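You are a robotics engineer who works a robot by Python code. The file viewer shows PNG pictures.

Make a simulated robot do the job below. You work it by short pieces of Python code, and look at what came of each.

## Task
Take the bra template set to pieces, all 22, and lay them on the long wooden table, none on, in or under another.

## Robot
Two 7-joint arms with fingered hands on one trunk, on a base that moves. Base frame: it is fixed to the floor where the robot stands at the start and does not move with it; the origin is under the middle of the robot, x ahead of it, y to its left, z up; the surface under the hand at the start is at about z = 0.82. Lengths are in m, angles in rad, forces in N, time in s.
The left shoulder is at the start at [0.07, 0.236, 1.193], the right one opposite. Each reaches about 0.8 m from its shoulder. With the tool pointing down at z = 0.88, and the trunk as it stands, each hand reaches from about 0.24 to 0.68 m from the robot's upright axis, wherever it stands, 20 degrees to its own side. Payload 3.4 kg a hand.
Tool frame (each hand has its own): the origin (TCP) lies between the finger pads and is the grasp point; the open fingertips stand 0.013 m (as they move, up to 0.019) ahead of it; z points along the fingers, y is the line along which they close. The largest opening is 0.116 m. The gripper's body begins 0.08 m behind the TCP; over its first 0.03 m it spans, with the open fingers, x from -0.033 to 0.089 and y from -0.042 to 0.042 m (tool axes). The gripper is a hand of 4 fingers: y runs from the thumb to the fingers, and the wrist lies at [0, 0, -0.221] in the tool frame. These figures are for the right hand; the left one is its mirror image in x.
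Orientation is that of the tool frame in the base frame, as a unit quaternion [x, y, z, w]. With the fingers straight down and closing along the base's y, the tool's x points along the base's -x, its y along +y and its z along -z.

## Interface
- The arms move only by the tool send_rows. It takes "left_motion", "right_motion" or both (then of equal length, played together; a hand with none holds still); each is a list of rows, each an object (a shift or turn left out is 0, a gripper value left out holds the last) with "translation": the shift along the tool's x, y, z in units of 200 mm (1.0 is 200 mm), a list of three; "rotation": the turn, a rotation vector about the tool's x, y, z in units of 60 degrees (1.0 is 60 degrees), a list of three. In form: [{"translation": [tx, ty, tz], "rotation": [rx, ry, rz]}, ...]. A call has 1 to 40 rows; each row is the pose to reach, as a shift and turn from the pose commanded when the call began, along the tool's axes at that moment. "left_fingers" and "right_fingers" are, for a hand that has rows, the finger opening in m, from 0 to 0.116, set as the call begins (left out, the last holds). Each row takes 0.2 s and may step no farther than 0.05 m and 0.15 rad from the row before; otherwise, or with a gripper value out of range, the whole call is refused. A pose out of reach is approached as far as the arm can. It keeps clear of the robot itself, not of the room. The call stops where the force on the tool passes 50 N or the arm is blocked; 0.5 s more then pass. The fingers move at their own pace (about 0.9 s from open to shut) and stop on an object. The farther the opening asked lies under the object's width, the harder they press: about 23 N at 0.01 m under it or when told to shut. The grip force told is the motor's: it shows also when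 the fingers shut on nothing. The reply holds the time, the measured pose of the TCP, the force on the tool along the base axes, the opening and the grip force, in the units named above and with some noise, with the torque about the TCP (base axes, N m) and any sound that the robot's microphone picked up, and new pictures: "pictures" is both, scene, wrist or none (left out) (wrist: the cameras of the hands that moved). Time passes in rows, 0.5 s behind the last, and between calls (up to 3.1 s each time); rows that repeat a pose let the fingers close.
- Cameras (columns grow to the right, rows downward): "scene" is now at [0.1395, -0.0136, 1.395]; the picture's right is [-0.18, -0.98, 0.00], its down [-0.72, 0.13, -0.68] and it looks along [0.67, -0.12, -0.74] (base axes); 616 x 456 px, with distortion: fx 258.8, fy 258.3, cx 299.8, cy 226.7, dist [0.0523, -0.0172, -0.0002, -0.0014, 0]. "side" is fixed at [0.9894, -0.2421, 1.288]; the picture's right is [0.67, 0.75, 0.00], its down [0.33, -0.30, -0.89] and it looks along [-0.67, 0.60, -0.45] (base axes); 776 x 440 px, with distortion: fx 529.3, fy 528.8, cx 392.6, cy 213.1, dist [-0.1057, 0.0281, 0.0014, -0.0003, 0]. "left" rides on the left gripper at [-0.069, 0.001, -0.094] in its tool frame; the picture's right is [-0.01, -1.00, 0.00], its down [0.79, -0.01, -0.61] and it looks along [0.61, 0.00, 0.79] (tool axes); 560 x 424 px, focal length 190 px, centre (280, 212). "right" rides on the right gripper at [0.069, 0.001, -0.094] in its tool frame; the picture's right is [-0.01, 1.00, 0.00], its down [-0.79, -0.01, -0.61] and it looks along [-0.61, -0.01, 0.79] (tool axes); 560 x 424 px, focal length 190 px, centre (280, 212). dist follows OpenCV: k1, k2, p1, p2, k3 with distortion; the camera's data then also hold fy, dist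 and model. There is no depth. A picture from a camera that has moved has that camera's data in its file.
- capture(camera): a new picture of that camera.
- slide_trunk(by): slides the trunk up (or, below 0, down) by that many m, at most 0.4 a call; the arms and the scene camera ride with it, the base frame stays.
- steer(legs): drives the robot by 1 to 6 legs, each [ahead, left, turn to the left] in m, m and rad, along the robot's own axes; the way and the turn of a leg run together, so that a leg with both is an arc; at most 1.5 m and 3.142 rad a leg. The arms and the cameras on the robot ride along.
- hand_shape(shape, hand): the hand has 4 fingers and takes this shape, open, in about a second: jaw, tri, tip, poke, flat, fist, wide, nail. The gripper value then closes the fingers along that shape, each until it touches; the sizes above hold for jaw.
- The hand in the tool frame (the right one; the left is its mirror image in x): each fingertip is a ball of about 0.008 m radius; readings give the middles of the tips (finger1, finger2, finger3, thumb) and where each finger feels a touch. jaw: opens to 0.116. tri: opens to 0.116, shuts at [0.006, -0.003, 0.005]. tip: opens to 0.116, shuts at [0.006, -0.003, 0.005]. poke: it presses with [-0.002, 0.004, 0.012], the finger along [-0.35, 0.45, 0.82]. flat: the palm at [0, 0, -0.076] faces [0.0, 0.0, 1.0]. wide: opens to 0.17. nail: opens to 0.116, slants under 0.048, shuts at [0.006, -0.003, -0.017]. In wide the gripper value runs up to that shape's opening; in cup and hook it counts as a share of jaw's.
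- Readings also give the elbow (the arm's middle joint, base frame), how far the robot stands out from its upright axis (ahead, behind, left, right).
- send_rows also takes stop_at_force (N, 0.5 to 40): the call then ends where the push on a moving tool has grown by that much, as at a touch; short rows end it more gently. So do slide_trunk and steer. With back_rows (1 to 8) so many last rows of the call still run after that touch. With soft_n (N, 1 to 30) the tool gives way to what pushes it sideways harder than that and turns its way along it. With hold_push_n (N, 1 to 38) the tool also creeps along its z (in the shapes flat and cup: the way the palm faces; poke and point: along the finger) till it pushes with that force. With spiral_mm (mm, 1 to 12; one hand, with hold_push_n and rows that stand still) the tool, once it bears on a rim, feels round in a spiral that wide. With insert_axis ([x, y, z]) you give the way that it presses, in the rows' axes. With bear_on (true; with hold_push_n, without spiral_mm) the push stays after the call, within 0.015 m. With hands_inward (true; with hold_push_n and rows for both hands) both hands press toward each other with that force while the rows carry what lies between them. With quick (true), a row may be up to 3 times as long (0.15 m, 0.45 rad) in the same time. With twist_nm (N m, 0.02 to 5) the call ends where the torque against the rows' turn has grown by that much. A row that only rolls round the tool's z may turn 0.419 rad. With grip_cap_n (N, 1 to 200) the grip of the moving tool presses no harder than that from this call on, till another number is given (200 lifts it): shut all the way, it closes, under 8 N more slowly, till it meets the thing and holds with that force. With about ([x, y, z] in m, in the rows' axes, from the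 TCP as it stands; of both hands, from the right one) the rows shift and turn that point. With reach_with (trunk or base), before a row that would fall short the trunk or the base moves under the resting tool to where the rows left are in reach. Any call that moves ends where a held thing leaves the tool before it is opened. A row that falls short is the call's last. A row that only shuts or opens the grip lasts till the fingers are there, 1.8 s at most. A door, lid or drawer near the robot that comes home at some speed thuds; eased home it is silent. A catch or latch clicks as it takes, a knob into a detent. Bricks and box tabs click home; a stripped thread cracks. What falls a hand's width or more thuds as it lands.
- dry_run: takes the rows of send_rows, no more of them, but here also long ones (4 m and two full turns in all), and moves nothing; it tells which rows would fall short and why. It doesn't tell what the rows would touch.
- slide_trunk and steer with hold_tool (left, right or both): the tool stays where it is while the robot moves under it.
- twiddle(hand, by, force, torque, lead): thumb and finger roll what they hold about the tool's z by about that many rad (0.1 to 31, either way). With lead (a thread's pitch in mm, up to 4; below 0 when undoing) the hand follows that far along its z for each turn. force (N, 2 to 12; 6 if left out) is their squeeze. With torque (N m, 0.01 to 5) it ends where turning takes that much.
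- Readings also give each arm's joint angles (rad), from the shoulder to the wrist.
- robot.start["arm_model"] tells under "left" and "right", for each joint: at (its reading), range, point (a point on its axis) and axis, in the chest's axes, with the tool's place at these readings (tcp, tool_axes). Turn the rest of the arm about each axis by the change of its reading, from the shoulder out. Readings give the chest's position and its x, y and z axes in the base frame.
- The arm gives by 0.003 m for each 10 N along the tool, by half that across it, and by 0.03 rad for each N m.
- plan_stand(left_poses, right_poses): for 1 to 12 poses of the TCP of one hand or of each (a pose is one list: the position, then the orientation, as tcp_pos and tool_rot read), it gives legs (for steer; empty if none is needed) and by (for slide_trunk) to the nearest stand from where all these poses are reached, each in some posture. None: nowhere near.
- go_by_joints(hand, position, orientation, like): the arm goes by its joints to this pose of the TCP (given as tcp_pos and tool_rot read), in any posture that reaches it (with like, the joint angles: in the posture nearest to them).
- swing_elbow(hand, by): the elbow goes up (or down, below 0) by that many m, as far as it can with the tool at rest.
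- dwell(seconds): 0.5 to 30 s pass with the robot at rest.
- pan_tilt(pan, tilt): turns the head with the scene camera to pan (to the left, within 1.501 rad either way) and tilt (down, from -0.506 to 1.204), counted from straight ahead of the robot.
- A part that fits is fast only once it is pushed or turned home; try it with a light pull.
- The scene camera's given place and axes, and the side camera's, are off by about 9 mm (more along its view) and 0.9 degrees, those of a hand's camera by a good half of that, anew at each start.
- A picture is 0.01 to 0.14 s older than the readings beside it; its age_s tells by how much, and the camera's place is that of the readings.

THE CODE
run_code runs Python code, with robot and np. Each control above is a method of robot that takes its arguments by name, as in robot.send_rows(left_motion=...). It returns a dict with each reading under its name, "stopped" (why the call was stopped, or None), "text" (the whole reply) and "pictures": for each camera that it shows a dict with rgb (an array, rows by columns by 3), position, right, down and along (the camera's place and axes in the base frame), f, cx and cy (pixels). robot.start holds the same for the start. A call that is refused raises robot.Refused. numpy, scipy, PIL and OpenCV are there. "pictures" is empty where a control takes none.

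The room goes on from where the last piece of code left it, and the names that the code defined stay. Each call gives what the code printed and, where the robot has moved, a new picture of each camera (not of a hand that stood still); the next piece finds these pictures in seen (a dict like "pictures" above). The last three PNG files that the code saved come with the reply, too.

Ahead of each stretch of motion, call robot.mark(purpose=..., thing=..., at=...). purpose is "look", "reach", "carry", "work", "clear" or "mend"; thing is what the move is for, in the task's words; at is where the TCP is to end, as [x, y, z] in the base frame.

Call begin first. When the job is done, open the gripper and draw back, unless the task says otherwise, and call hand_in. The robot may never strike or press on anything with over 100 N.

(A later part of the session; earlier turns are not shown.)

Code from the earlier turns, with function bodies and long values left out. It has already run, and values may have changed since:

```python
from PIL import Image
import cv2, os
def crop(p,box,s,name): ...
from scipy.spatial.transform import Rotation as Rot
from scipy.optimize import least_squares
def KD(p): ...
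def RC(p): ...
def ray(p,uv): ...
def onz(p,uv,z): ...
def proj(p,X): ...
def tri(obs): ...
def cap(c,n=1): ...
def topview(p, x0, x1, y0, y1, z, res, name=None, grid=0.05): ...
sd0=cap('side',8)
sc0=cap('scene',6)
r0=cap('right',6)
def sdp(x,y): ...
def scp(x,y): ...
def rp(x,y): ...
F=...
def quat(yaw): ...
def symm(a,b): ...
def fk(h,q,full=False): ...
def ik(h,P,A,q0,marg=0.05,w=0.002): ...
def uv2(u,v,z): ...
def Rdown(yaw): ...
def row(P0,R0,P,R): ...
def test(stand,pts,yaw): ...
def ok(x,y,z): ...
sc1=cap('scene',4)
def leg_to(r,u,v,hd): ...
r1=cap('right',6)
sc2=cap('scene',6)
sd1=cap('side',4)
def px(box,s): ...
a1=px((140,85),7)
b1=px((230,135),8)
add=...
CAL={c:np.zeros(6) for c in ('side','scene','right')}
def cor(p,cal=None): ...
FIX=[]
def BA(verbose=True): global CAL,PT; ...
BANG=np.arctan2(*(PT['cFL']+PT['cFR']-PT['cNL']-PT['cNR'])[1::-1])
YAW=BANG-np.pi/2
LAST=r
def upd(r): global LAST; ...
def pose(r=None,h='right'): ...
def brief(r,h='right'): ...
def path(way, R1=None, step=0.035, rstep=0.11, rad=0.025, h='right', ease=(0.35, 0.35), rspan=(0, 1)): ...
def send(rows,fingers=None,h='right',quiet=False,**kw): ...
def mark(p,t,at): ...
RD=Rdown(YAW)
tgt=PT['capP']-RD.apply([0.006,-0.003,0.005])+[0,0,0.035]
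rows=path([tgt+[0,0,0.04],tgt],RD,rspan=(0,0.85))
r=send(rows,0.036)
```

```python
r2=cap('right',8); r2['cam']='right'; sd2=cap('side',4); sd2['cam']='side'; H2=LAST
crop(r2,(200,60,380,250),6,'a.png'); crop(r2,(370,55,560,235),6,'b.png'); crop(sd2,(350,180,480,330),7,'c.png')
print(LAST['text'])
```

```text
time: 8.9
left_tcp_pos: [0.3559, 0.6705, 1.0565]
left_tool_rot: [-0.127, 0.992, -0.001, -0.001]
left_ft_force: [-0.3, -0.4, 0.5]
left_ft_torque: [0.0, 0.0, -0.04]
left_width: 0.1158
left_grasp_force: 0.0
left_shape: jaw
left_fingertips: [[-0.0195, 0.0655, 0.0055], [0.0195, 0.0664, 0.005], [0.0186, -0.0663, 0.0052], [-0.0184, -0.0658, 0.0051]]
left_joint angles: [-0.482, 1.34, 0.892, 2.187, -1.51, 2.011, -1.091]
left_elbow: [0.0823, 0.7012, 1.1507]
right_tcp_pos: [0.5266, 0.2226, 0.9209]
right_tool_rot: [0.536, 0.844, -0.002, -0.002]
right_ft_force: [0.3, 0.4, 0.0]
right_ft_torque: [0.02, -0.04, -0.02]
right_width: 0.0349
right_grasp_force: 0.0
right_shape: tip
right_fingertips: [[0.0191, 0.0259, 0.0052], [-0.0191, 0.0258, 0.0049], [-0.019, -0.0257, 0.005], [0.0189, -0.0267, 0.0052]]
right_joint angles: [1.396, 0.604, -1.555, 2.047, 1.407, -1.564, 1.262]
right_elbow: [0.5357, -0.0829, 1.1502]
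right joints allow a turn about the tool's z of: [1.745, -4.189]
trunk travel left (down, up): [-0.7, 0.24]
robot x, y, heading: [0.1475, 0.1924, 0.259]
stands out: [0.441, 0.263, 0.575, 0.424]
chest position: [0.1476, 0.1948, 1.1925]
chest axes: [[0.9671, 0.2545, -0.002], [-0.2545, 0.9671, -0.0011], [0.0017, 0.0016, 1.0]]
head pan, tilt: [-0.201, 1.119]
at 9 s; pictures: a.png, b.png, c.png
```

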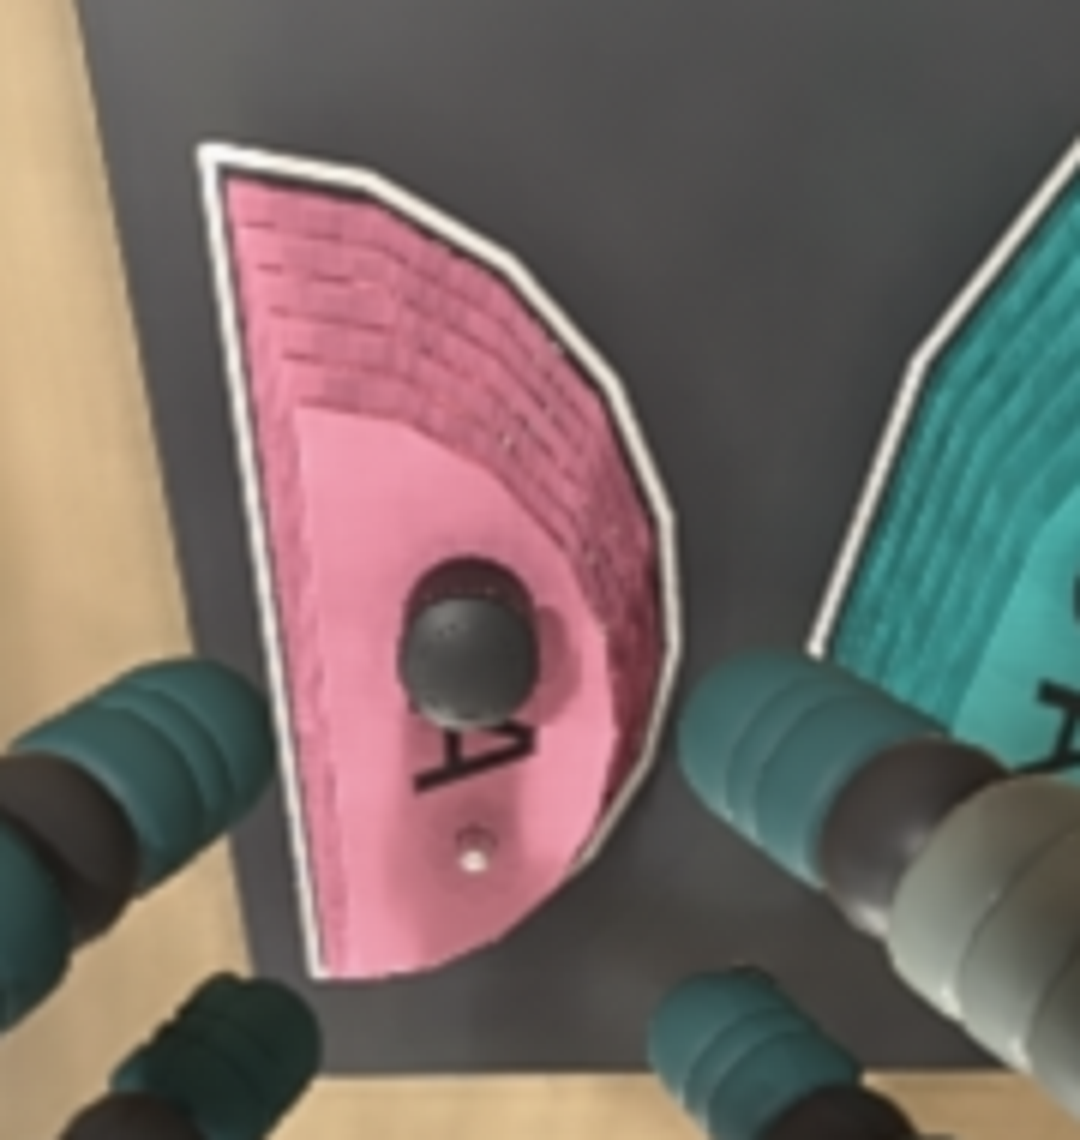

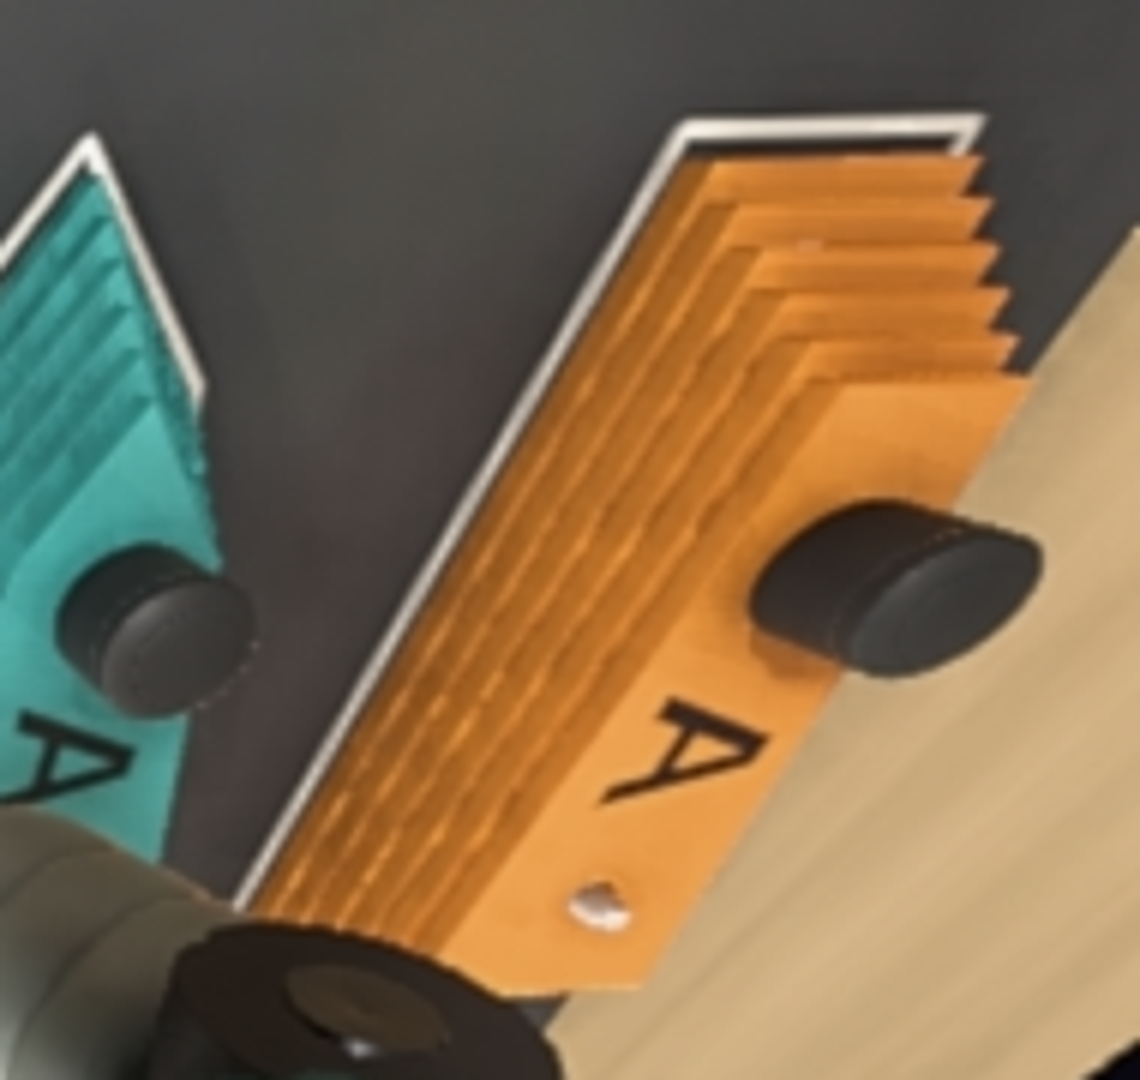

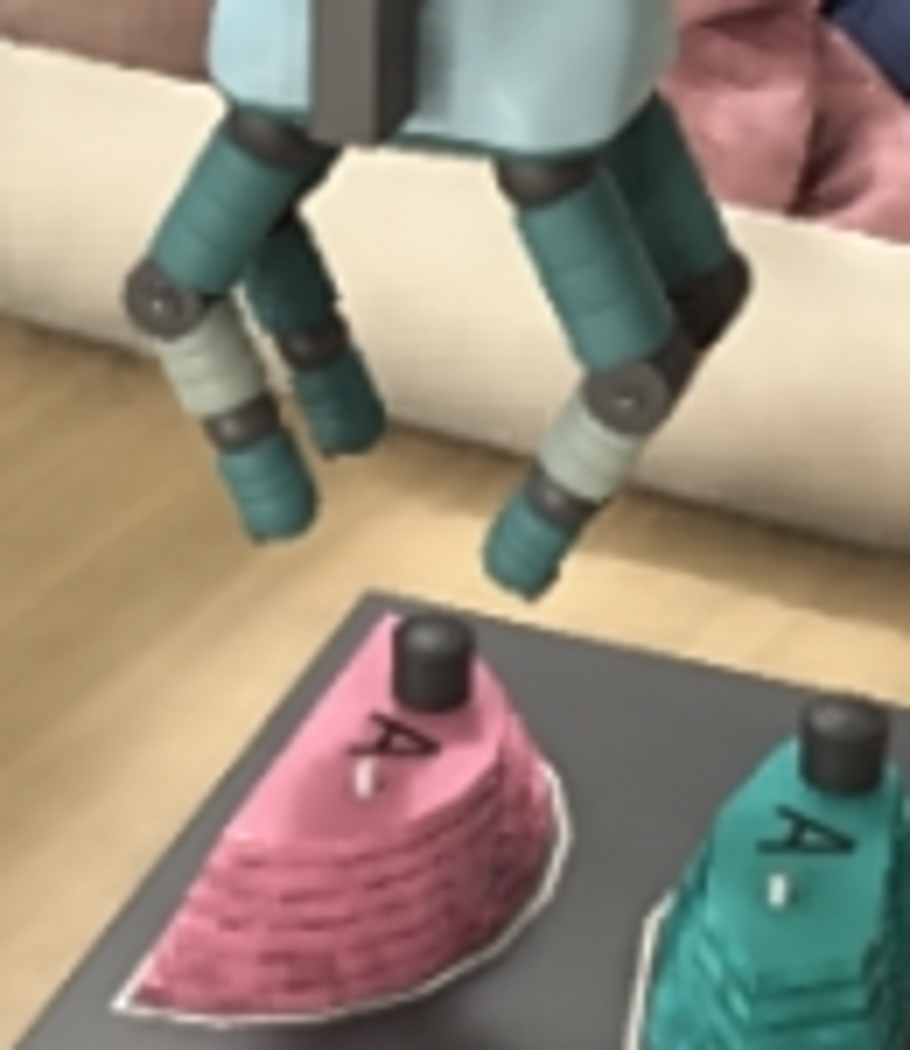

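```python
a2=px((200,60),6); b2=px((370,55),6); c2=px((350,180),7)
def tips(r,h='right'):
    P,R=pose(r,h); return P+R.apply(np.array(r[h+'_fingertips']))
def show(p,box,s,name,pts=(),lines=(),balls=()):
    im=cv2.resize(p['rgb'][box[1]:box[3],box[0]:box[2]],None,fx=s,fy=s,interpolation=cv2.INTER_CUBIC); q=cor(p)
    T=lambda X:(proj(q,X)-box[:2]+.5)*s-.5
    for X in pts: cv2.drawMarker(im,tuple(int(round(v)) for v in T(np.array(X))),(255,255,0),0,10,1)
    for Ln in lines: cv2.polylines(im,[np.round(T(np.array(Ln))).astype(np.int32)],True,(255,255,255),1,cv2.LINE_AA)
    for X in balls:
        d=X-q['position']; d/=np.linalg.norm(d); e1=np.cross(d,[1,0,0.1]); e1/=np.linalg.norm(e1); e2=np.cross(d,e1)
        t=np.linspace(0,2*np.pi,40)[:,None]; cv2.polylines(im,[np.round(T(X+0.008*(np.cos(t)*e1+np.sin(t)*e2))).astype(np.int32)],True,(255,0,0),1,cv2.LINE_AA)
    if name: Image.fromarray(im).save(name)
    return im
F['olP'].append((r2,a2(318,972)));F['olP2'].append((r2,a2(208,155)));F['olT2'].append((r2,b2(91,148)));F['olO2'].append((r2,b2(686,131)))
F['pinP'].append((r2,a2(474,858)));F['pinO'].append((r2,b2(608,916)))
F['capP'].append((r2,a2(468,663)));F['capT'].append((r2,b2(180,645)));F['capO'].append((r2,b2(945,598)))
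F['cNL'].append((r2,np.array([208.3,31.5])))
BA()
show(r2,(190,20,400,260),5,'a.png',PT.values(),balls=tips(H2)); show(sd2,(340,200,480,350),7,'b.png',PT.values(),balls=tips(H2))
```

```text
side [ 0.0062 -0.0055 -0.0025  0.0135  0.0063 -0.0071]
scene [ 0.0023  0.0011 -0.0006  0.0078 -0.0049 -0.0091]
right [ 0.0005 -0.001   0.0038  0.0045 -0.0002  0.0062]
cNL [0.4446 0.2818 0.8347] [[0.0, -0.3], [-0.2, 0.2], [-0.4, 0.2], [-0.0, -0.2], [-0.1, -0.0]]
cFL [0.6874 0.397  0.835 ] [[-0.1, -0.0], [0.1, -0.0], [0.1, 0.1], [-0.1, -0.2]]
cNR [0.5302 0.1023 0.8341] [[0.0, -0.6], [-0.3, 0.2], [-0.3, 0.1], [-0.2, -0.3]]
cFR [0.7743 0.2169 0.8346] [[0.2, -0.5], [-0.7, 0.0], [0.1, 0.0], [0.4, -0.0]]
pinP [0.5367 0.1949 0.8707] [[0.2, 0.4], [0.8, 0.1], [-0.1, -0.5], [0.0, 0.2], [0.1, 0.3]]
pinT [0.6184 0.2291 0.8709] [[-0.2, 0.2], [-0.1, 0.2], [0.5, 0.2], [-0.0, 0.3], [0.2, 0.2]]
pinO [0.6996 0.2636 0.871 ] [[0.1, 0.1], [-0.1, 0.2], [0.3, 0.4], [0.1, -0.0], [0.0, 0.4], [-0.0, 0.2]]
capP [0.5211 0.2276 0.8798] [[-0.4, -0.0], [0.1, -0.6], [0.3, 0.3], [0.3, 0.3], [-0.0, -0.2]]
capT [0.5992 0.2701 0.8804] [[0.1, 0.3], [-1.0, -0.9], [0.2, -0.0], [-0.4, 0.1]]
capO [0.6772 0.3119 0.8806] [[0.2, -0.1], [-0.7, 0.4], [0.5, 0.7], [-0.3, 0.2]]
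olP [0.5292 0.135  0.8357] [[-0.2, 0.1], [-0.1, -0.4], [-0.0, -0.3], [-0.1, 0.1], [0.5, -0.0]]
olT [0.6434 0.1865 0.8356] [[0.1, 0.2], [-0.1, -0.1], [0.3, -0.3], [0.1, -0.1]]
olO [0.6918 0.2094 0.8357] [[-0.0, 0.2], [-0.3, -0.2], [0.4, -0.2], [-0.0, -0.2]]
olP2 [0.4697 0.2597 0.8356] [[-0.4, -0.1], [-0.1, -0.1], [0.6, 0.3], [0.2, -0.3]]
olT2 [0.5733 0.3111 0.8352] [[-0.6, 0.0], [0.2, 0.0], [0.5, -0.1], [0.1, -0.4]]
olO2 [0.6409 0.3435 0.8352] [[-0.1, -0.3], [-0.5, -0.2], [0.5, 0.3], [0.1, 0.0]]
at 9 s; pictures: a.png, b.png
```

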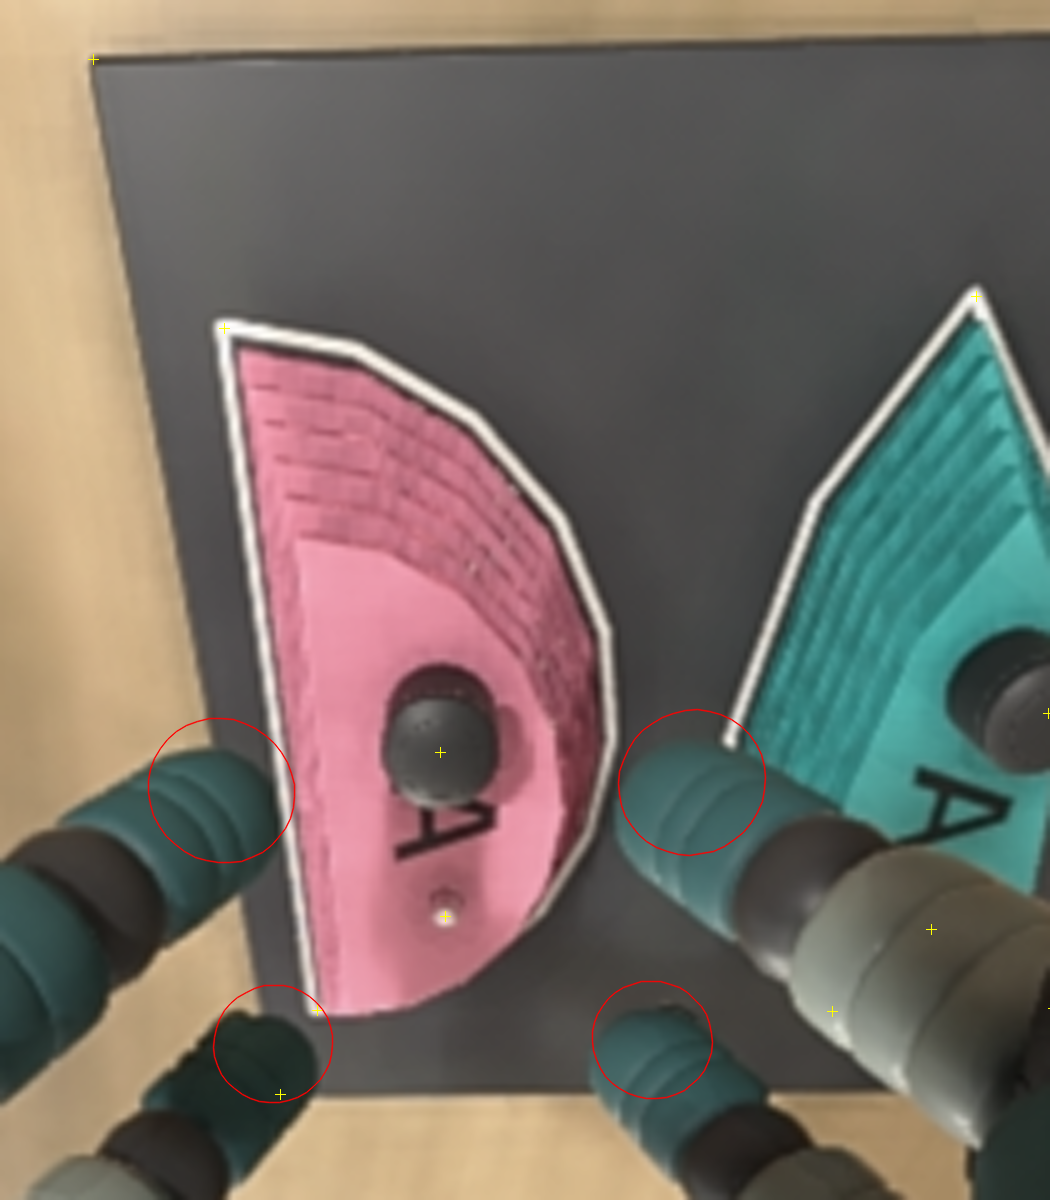

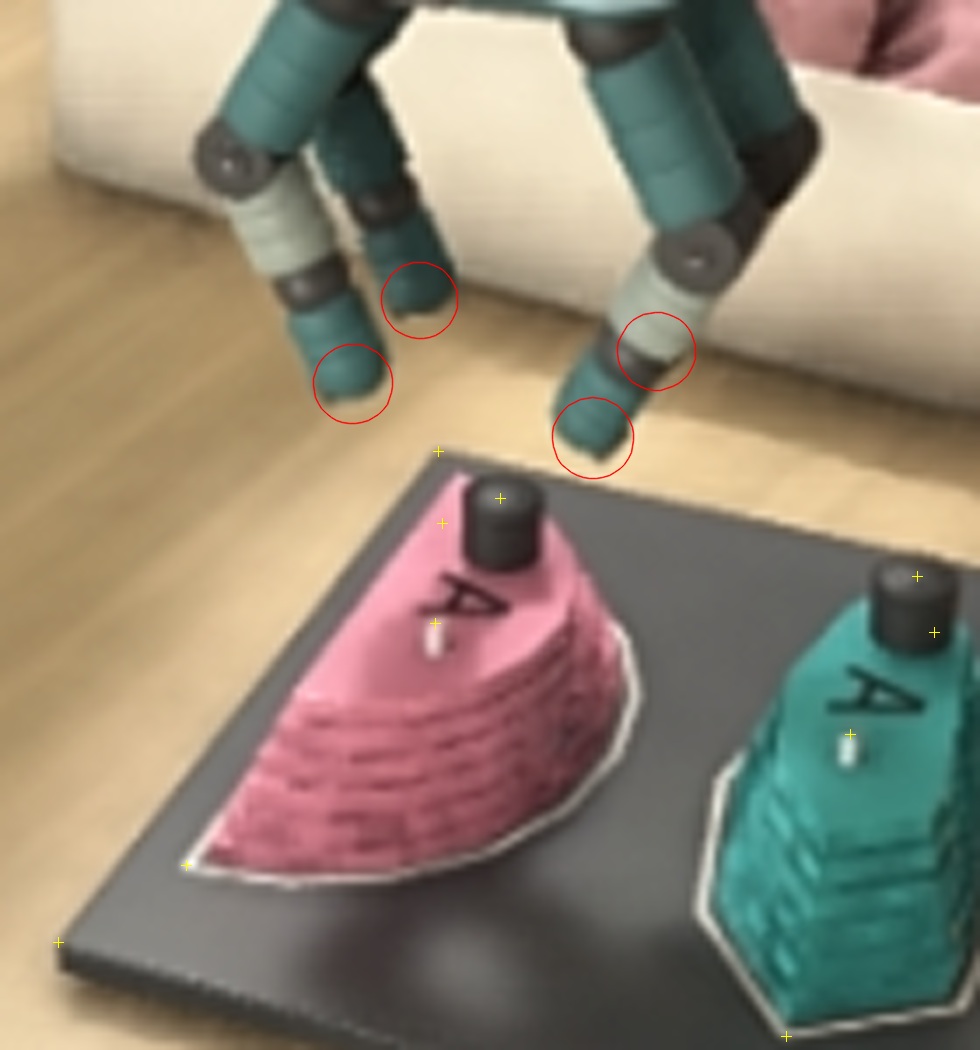

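```python
F['tP1']=[(r2,a2(296,405)),(r1,a1(638,291)),(sc2,b1(495,797))]
F['tP2']=[(r1,a1(258,378)),(sc2,b1(800,696)),(sd0,sdp(279,329))]
F['tO1']=[(r2,b2(503,996)),(sd0,sdp(1038,521)),(sc2,b1(566,214))]
F['tO2']=[(r2,b2(645,986)),(sd0,sdp(1217,550))]
F['tO3']=[(r2,b2(843,381)),(r1,a1(872,950))]
F['tT1']=[(r2,b2(155,402)),(r1,a1(785,712))]
F['tT2']=[(sd0,sdp(735,443)),(r1,a1(462,800)),(sc2,b1(645,392))]
BA()
```

```text
side [ 0.0132 -0.0078 -0.0086  0.0084 -0.0022 -0.0042]
scene [-0.0001  0.0037 -0.0014  0.012  -0.0001 -0.0123]
right [ 0.0012 -0.0022  0.0062  0.0038 -0.0033  0.0067]
cNL [0.4451 0.2814 0.8319] [[0.4, -0.4], [-0.3, 0.2], [-0.6, -0.0], [0.1, -0.2], [-0.0, -0.0]]
cFL [0.6893 0.3971 0.8321] [[-0.3, -0.0], [-0.1, -0.2], [0.3, 0.3], [0.1, -0.2]]
cNR [0.531  0.1015 0.8315] [[0.1, -0.5], [-0.3, 0.1], [-0.4, 0.2], [-0.4, 0.0]]
cFR [0.7774 0.217  0.832 ] [[-0.2, -0.2], [-0.4, 0.4], [0.5, 0.6], [0.3, 0.2]]
pinP [0.5373 0.1945 0.8683] [[-0.1, 0.4], [1.0, -0.0], [-0.2, -0.5], [-0.0, 0.4], [0.4, 0.3]]
pinT [0.6199 0.229  0.8683] [[-0.5, 0.5], [-0.1, 0.1], [0.8, 0.4], [0.1, 0.6], [0.2, 0.4]]
pinO [0.7013 0.2629 0.8678] [[-1.1, 0.9], [0.1, 0.3], [0.3, 0.3], [0.1, -0.0], [0.3, 1.0], [0.9, 0.2]]
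capP [0.5216 0.2273 0.8775] [[-0.6, -0.1], [0.0, -0.7], [0.1, 0.3], [0.4, 0.5], [0.2, -0.3]]
capT [0.6001 0.2696 0.8776] [[-0.6, 0.5], [-0.9, -0.9], [0.0, -0.1], [0.1, -0.0]]
capO [0.6788 0.3113 0.8772] [[-0.8, 0.7], [-0.4, 0.4], [0.4, 0.6], [0.2, 0.2]]
olP [0.5298 0.1343 0.8331] [[-0.2, 0.0], [-0.1, -0.5], [-0.2, -0.3], [-0.3, 0.4], [0.8, -0.0]]
olT [0.6453 0.1861 0.8329] [[-0.2, 0.3], [0.0, 0.1], [0.4, 0.1], [-0.0, 0.2]]
olO [0.6941 0.2092 0.833 ] [[-0.4, 0.4], [-0.0, 0.1], [0.6, 0.2], [-0.1, 0.0]]
olP2 [0.4702 0.2593 0.8329] [[-0.6, -0.3], [-0.0, 0.0], [0.5, 0.3], [0.4, -0.4]]
olT2 [0.574  0.3105 0.8325] [[-0.7, -0.2], [0.5, 0.3], [0.5, -0.1], [0.3, -0.4]]
olO2 [0.6416 0.3427 0.8325] [[-0.3, -0.5], [-0.0, 0.2], [0.6, 0.4], [0.3, 0.0]]
tP1 [0.4916 0.2435 0.8646] [[-0.0, -0.1], [-0.1, 0.3], [0.1, 0.2]]
tP2 [0.5307 0.1618 0.8613] [[-0.0, -0.1], [-0.0, -0.0], [0.0, 0.0]]
tO1 [0.6987 0.2428 0.8665] [[-4.4, 0.4], [5.4, -3.0], [-1.8, -2.3]]
tO2 [0.7271 0.2554 0.863 ] [[0.6, -0.0], [-0.9, 0.6]]
tO3 [0.6671 0.3271 0.8541] [[-0.0, -0.0], [-0.1, 0.1]]
tT1 [0.584  0.2895 0.8659] [[0.0, 0.0], [0.0, -0.1]]
tT2 [0.6324 0.2085 0.8626] [[0.0, -0.1], [0.6, -0.8], [0.6, -1.0]]
at 9 s; pictures: none, as the robot has not moved
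```

```python
def frame():
    global BO,BX,BY,BANG
    BO=np.mean([PT[k] for k in ('cNL','cFL','cNR','cFR')],0); BO[2]=0
    BANG=np.arctan2(*(PT['cFL']+PT['cFR']-PT['cNL']-PT['cNR'])[1::-1])
    BX=np.array([np.cos(BANG),np.sin(BANG),0]); BY=np.array([-np.sin(BANG),np.cos(BANG),0])
frame()
def B(a,b,z): return BO+a*BX+b*BY+[0,0,z]
def toB(X): X=np.array(X)-BO; return np.stack([X@BX,X@BY,X[...,2]],-1)
for k in PT: print(k,toB(PT[k]))
def bview(p,a0,a1_,b0,b1_,z,res=0.00025,grid=0.02):
    As=np.arange(a0,a1_,res); Bs=np.arange(b1_,b0,-res); A_,B_=np.meshgrid(As,Bs)
    P=BO+A_.reshape(-1,1)*BX+B_.reshape(-1,1)*BY+[0,0,z]
    uv=proj(cor(p),P).reshape(len(Bs),len(As),2).astype(np.float32)
    im=cv2.remap(p['rgb'],uv[...,0],uv[...,1],cv2.INTER_CUBIC)
    if grid:
        for a in np.arange(np.ceil(a0/grid)*grid,a1_,grid):
            c=int(round((a-a0)/res)); im[::6,c:c+1]=255; cv2.putText(im,'%.0f'%(a*1000),(c+2,12),0,0.4,(255,255,0),1)
        for b in np.arange(np.ceil(b0/grid)*grid,b1_,grid):
            c=int(round((b1_-b)/res)); im[c:c+1,::6]=255; cv2.putText(im,'%.0f'%(b*1000),(2,c-2),0,0.4,(255,255,0),1)
    return im
zt=np.mean([PT[k][2] for k in PT if k[0]=='t']); print(zt)
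Image.fromarray(bview(r2,-0.14,0.14,-0.1,0.1,zt)).save('a.png')
Image.fromarray(bview(r1,-0.14,0.14,-0.1,0.1,zt)).save('b.png')
Image.fromarray(bview(sd0,-0.14,0.14,-0.1,0.1,zt)).save('c.png')
```

```text
cNL [-0.1361  0.0997  0.8319]
cFL [0.1341 0.1002 0.8321]
cNR [-0.1351 -0.0997  0.8315]
cFR [ 0.1371 -0.1002  0.832 ]
pinP [-0.0898 -0.0182  0.8683]
pinT [-0.0003 -0.0222  0.8683]
pinO [ 0.0878 -0.0262  0.8678]
capP [-0.0899  0.0182  0.8775]
capT [-0.0009  0.0229  0.8776]
capO [0.088  0.0271 0.8772]
olP [-0.1222 -0.0694  0.8331]
olT [ 0.0044 -0.0718  0.8329]
olO [ 0.0583 -0.0717  0.833 ]
olP2 [-0.1228  0.069   0.8329]
olT2 [-0.0071  0.0711  0.8325]
olO2 [0.0678 0.0714 0.8325]
tP1 [-0.1102  0.0456  0.8646]
tP2 [-0.1097 -0.045   0.8613]
tO1 [ 0.0768 -0.0434  0.8665]
tO2 [ 0.1079 -0.044   0.863 ]
tO3 [0.0842 0.0464 0.8541]
tT1 [-0.007   0.0478  0.8659]
tT2 [ 0.0022 -0.046   0.8626]
0.8625657248929937
at 9 s; pictures: a.png, b.png, c.png
```

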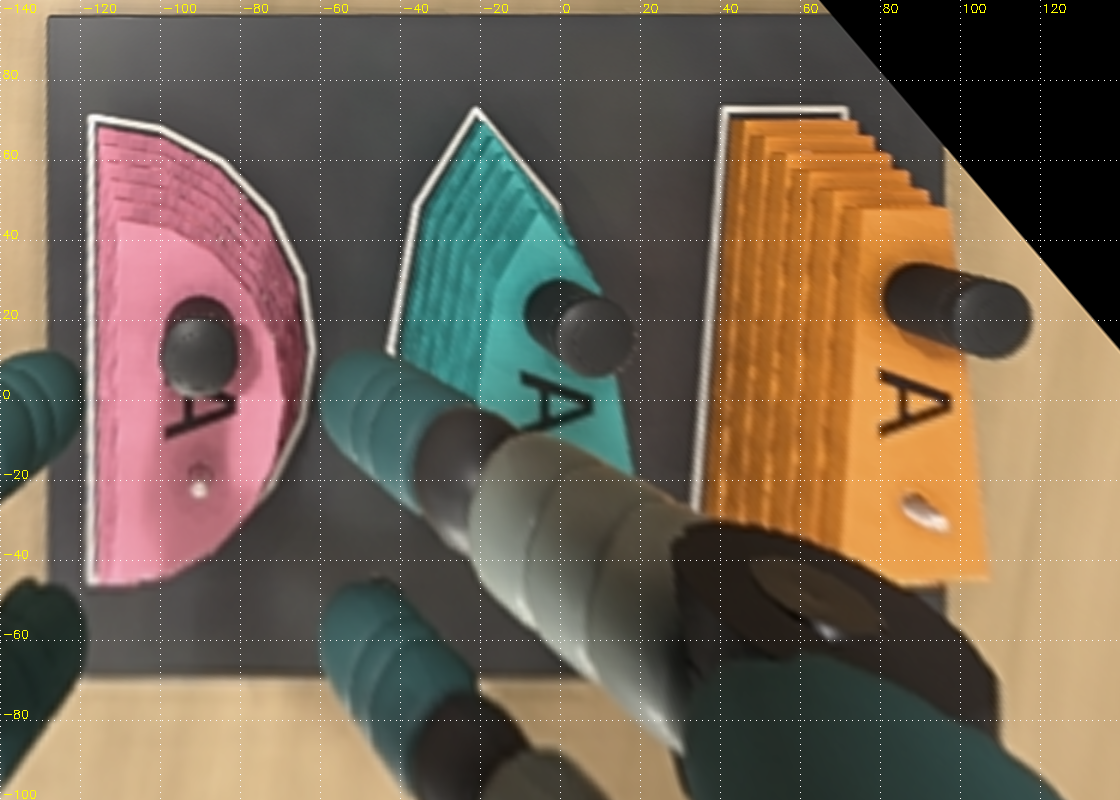

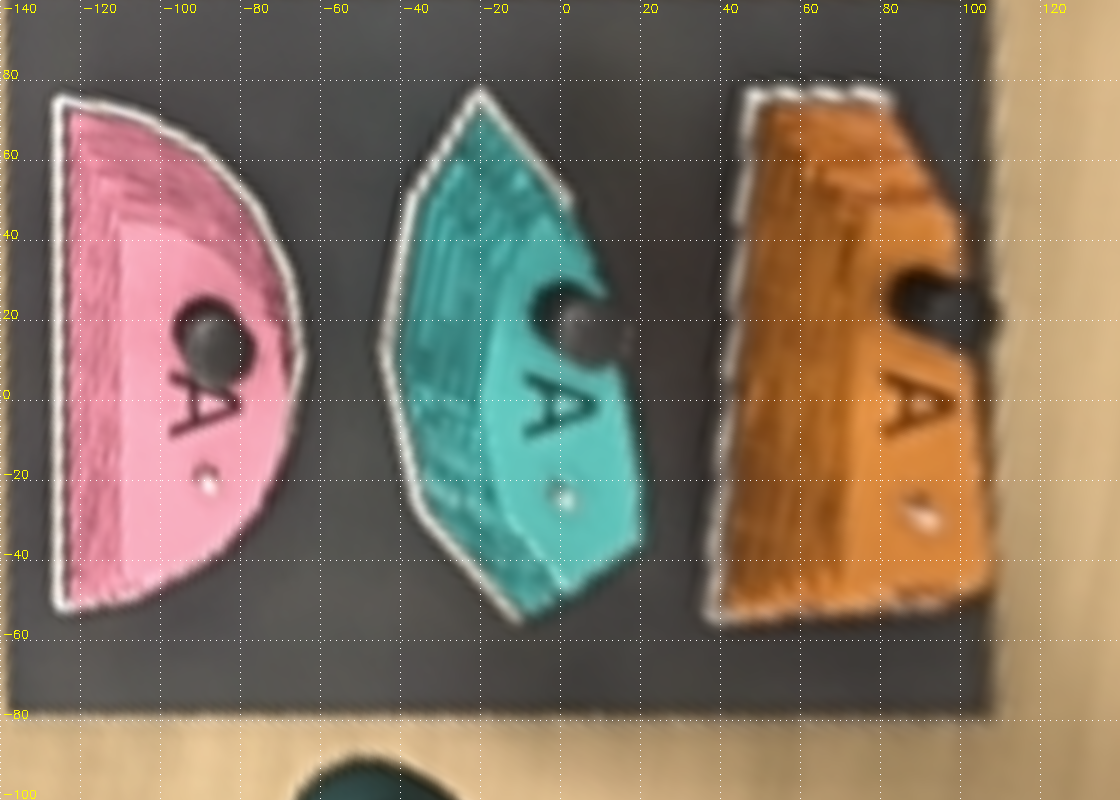

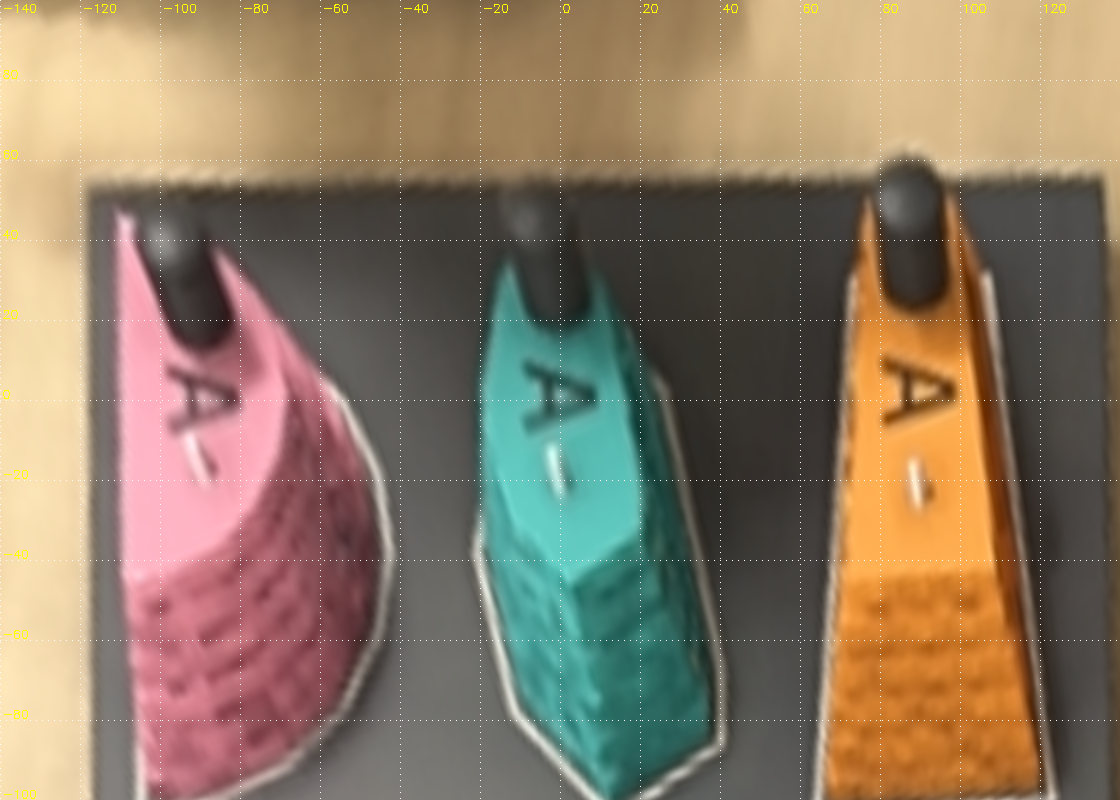

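```python
F['tO1']=F['tO1'][1:]; F.pop('tO3'); F.pop('tT1'); F.pop('tP1')
BA(False); frame()
for c in CAL: print(c,CAL[c])
for k in PT: print(k,toB(PT[k]))
zt=np.mean([PT[k][2] for k in PT if k[0]=='t']); zb=np.mean([PT[k][2] for k in PT if k[:2]=='ol']); print(zt,zb,np.degrees(BANG))
print('board underside corner',toB(tri([(cor(sd0),sdp(80,563))]+[({'position':PT['cNR']+[0,0,1],'right':np.array([1.,0,0]),'down':np.array([0,-1.,0]),'along':np.array([0,0,-1.]),'f':100,'cx':0,'cy':0},np.zeros(2))])[0]))
Image.fromarray(bview(r2,-0.14,0.14,-0.1,0.1,zt)).save('a.png')
Image.fromarray(bview(sd0,-0.14,0.14,-0.1,0.1,zb)).save('b.png')
Image.fromarray(bview(r1,-0.14,0.14,-0.1,0.1,zb)).save('c.png')
```

```text
side [ 0.007  -0.006  -0.0031  0.0127  0.0054 -0.0069]
scene [ 0.002   0.0008 -0.0011  0.0075 -0.0041 -0.0094]
right [ 0.0005 -0.0012  0.0039  0.0044 -0.0001  0.0067]
cNL [-0.1351  0.0995  0.8344]
cFL [0.1338 0.1    0.8348]
cNR [-0.1344 -0.0995  0.8339]
cFR [ 0.1357 -0.1     0.8344]
pinP [-0.0889 -0.0184  0.8705]
pinT [-0.0003 -0.0223  0.8707]
pinO [ 0.0878 -0.0259  0.8708]
capP [-0.0891  0.0178  0.8796]
capT [-0.0002  0.0229  0.8802]
capO [0.0882 0.0273 0.8803]
olP [-0.1213 -0.0694  0.8354]
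olT [ 0.0042 -0.0716  0.8354]
olO [ 0.0577 -0.0716  0.8355]
olP2 [-0.1219  0.0688  0.8353]
olT2 [-0.0061  0.071   0.835 ]
olO2 [0.0688 0.0715 0.835 ]
tP2 [-0.1091 -0.0452  0.8635]
tO1 [ 0.07   -0.0467  0.8644]
tO2 [ 0.1078 -0.0436  0.8661]
tT2 [ 0.0021 -0.0462  0.8648]
0.8646905450052531 0.8352626255272421 25.256130135966636
board underside corner [-0.1344 -0.0995  0.8266]
at 9 s; pictures: a.png, b.png, c.png
```

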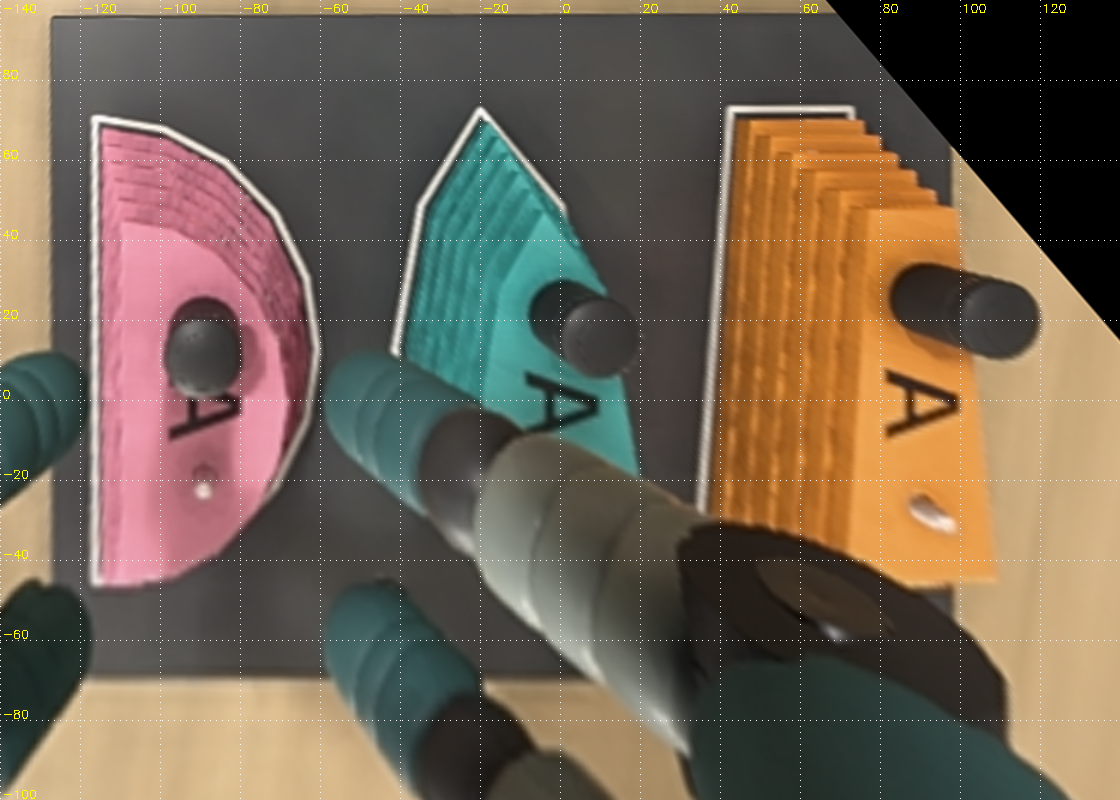

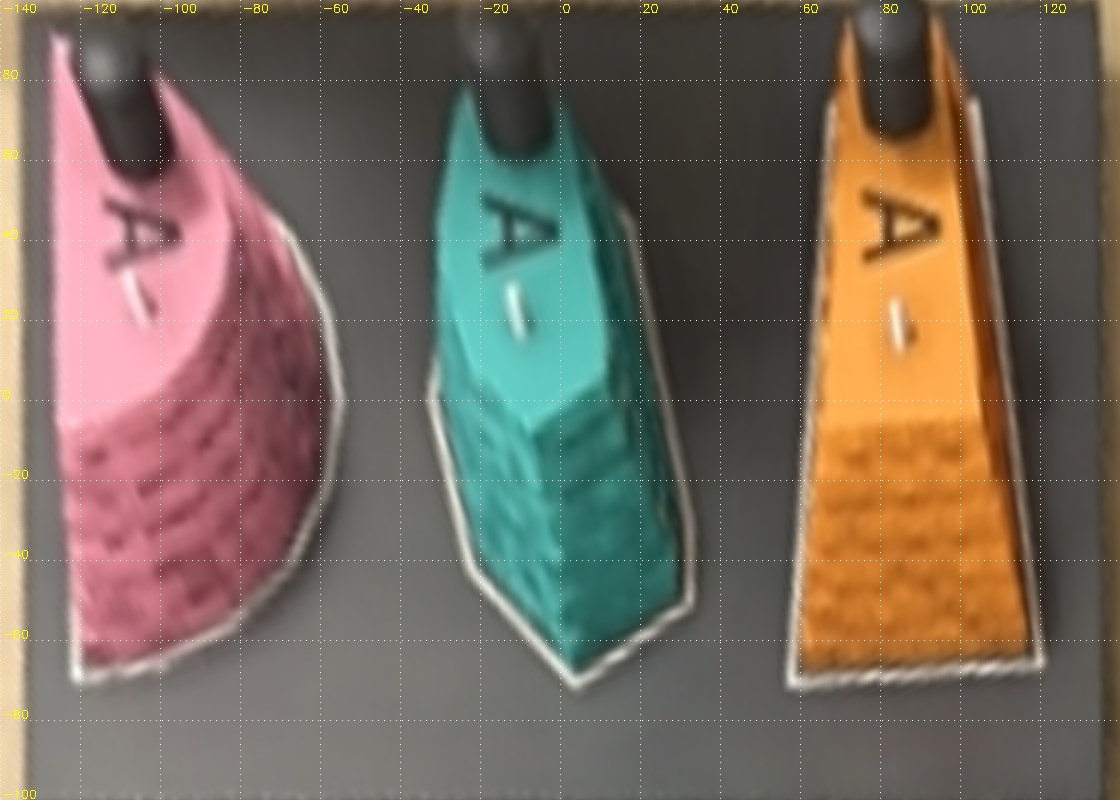

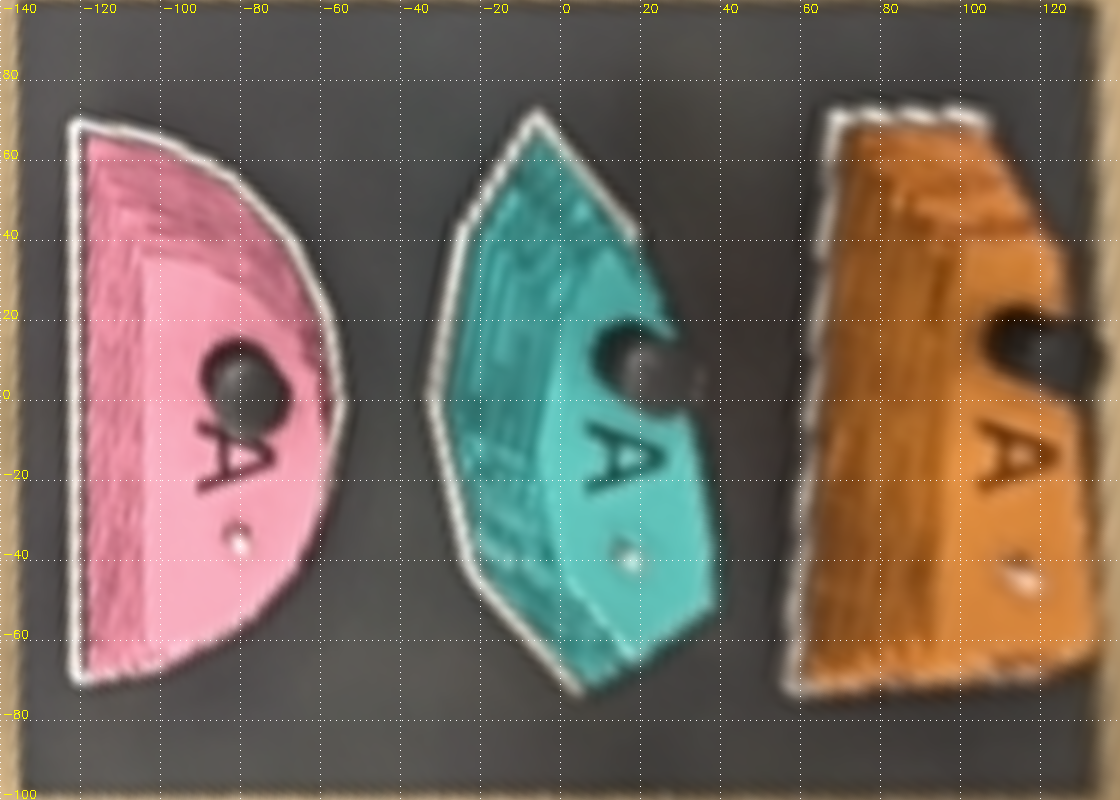

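```python
YAW=BANG-np.pi/2; RD=Rdown(YAW)
def creep(dz,st=0.001,h='right'):
    P0,R0=pose(None,h); n=int(np.ceil(abs(dz)/st))
    return [row(P0,R0,P0+[0,0,dz*(k+1)/n],R0) for k in range(n)]
g=B(-0.089,0.018,0)-RD.apply([0.019,0,0]); 
mark('reach','knob of the pink templates',g+[0,0,0.876])
r=send(path([g+[0,0,0.898],g+[0,0,0.883]],RD,step=0.015,rad=0.01),0.026)
r=send(creep(-0.014),stop_at_force=2.5); print(r['right_fingertips'],toB(tips(r)))
```

```text
t10.3 P [0.5282 0.2095 0.8829] yaw -64.8 tilt [0.003 0.001] F [-1.3, 0.1, 0.2] T [-0.01, -0.02, 0.01] w 0.0252 g 0.0 stop None
    right joints allow a turn about the tool's z of: [1.745, -4.189]
t13.5 P [0.5289 0.2105 0.8731] yaw -64.7 tilt [0.003 0.001] F [-0.6, 0.4, 1.0] T [0.0, 0.03, 0.0] w 0.0254 g 0.1 stop stopped in row 14 (right hand): the force on the tool changed by as much as was asked; the commanded pose now lies on the row's line, as far along as the tool got
    right_touch: [-, -, [-0.0193, -0.0193, 0.0107], [0.0189, -0.0192, 0.0117]]
    right joints allow a turn about the tool's z of: [2.094, -4.189]
    stopped in row 14 (right hand): the force on the tool changed by as much as was asked; the commanded pose now lies on the row's line, as far along as the tool got
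[[0.0198, 0.0211, 0.0053], [-0.0192, 0.0207, 0.0049], [-0.0191, -0.0211, 0.0048], [0.0181, -0.021, 0.0052]] [[-0.0682  0.0188  0.8678]
 [-0.0686 -0.0202  0.8683]
 [-0.1104 -0.0201  0.8683]
 [-0.1103  0.0171  0.8678]]
at 14 s; pictures: scene, right, side
```

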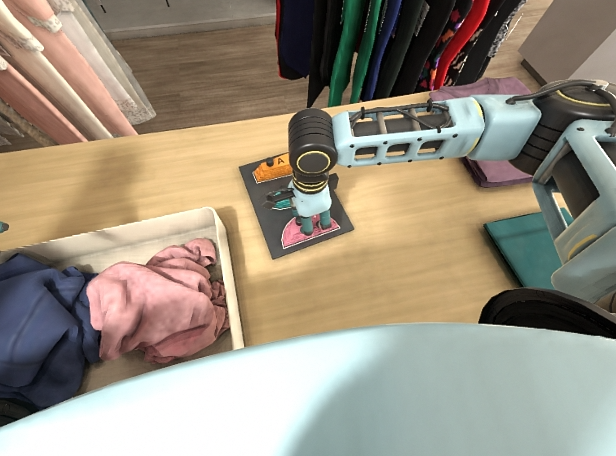

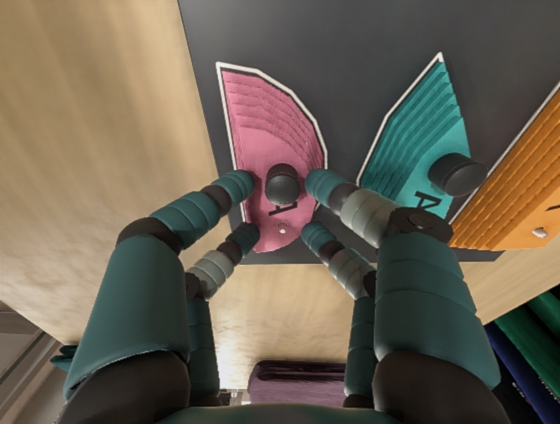

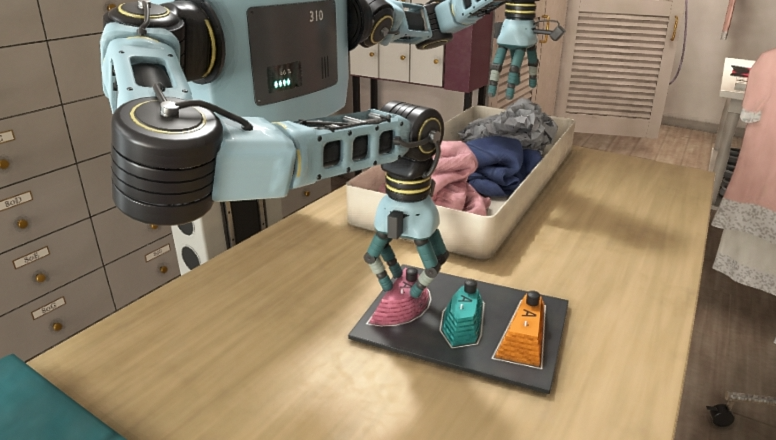

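```python
r3=cap('right',6); r3['cam']='right'; sd3=cap('side',4); sd3['cam']='side'; H3=LAST
show(r3,(200,110,370,280),6,'a.png',PT.values(),balls=tips(H3)); show(sd3,(350,230,460,340),9,'b.png',balls=tips(H3))
```

```text
at 14 s; pictures: a.png, b.png
```

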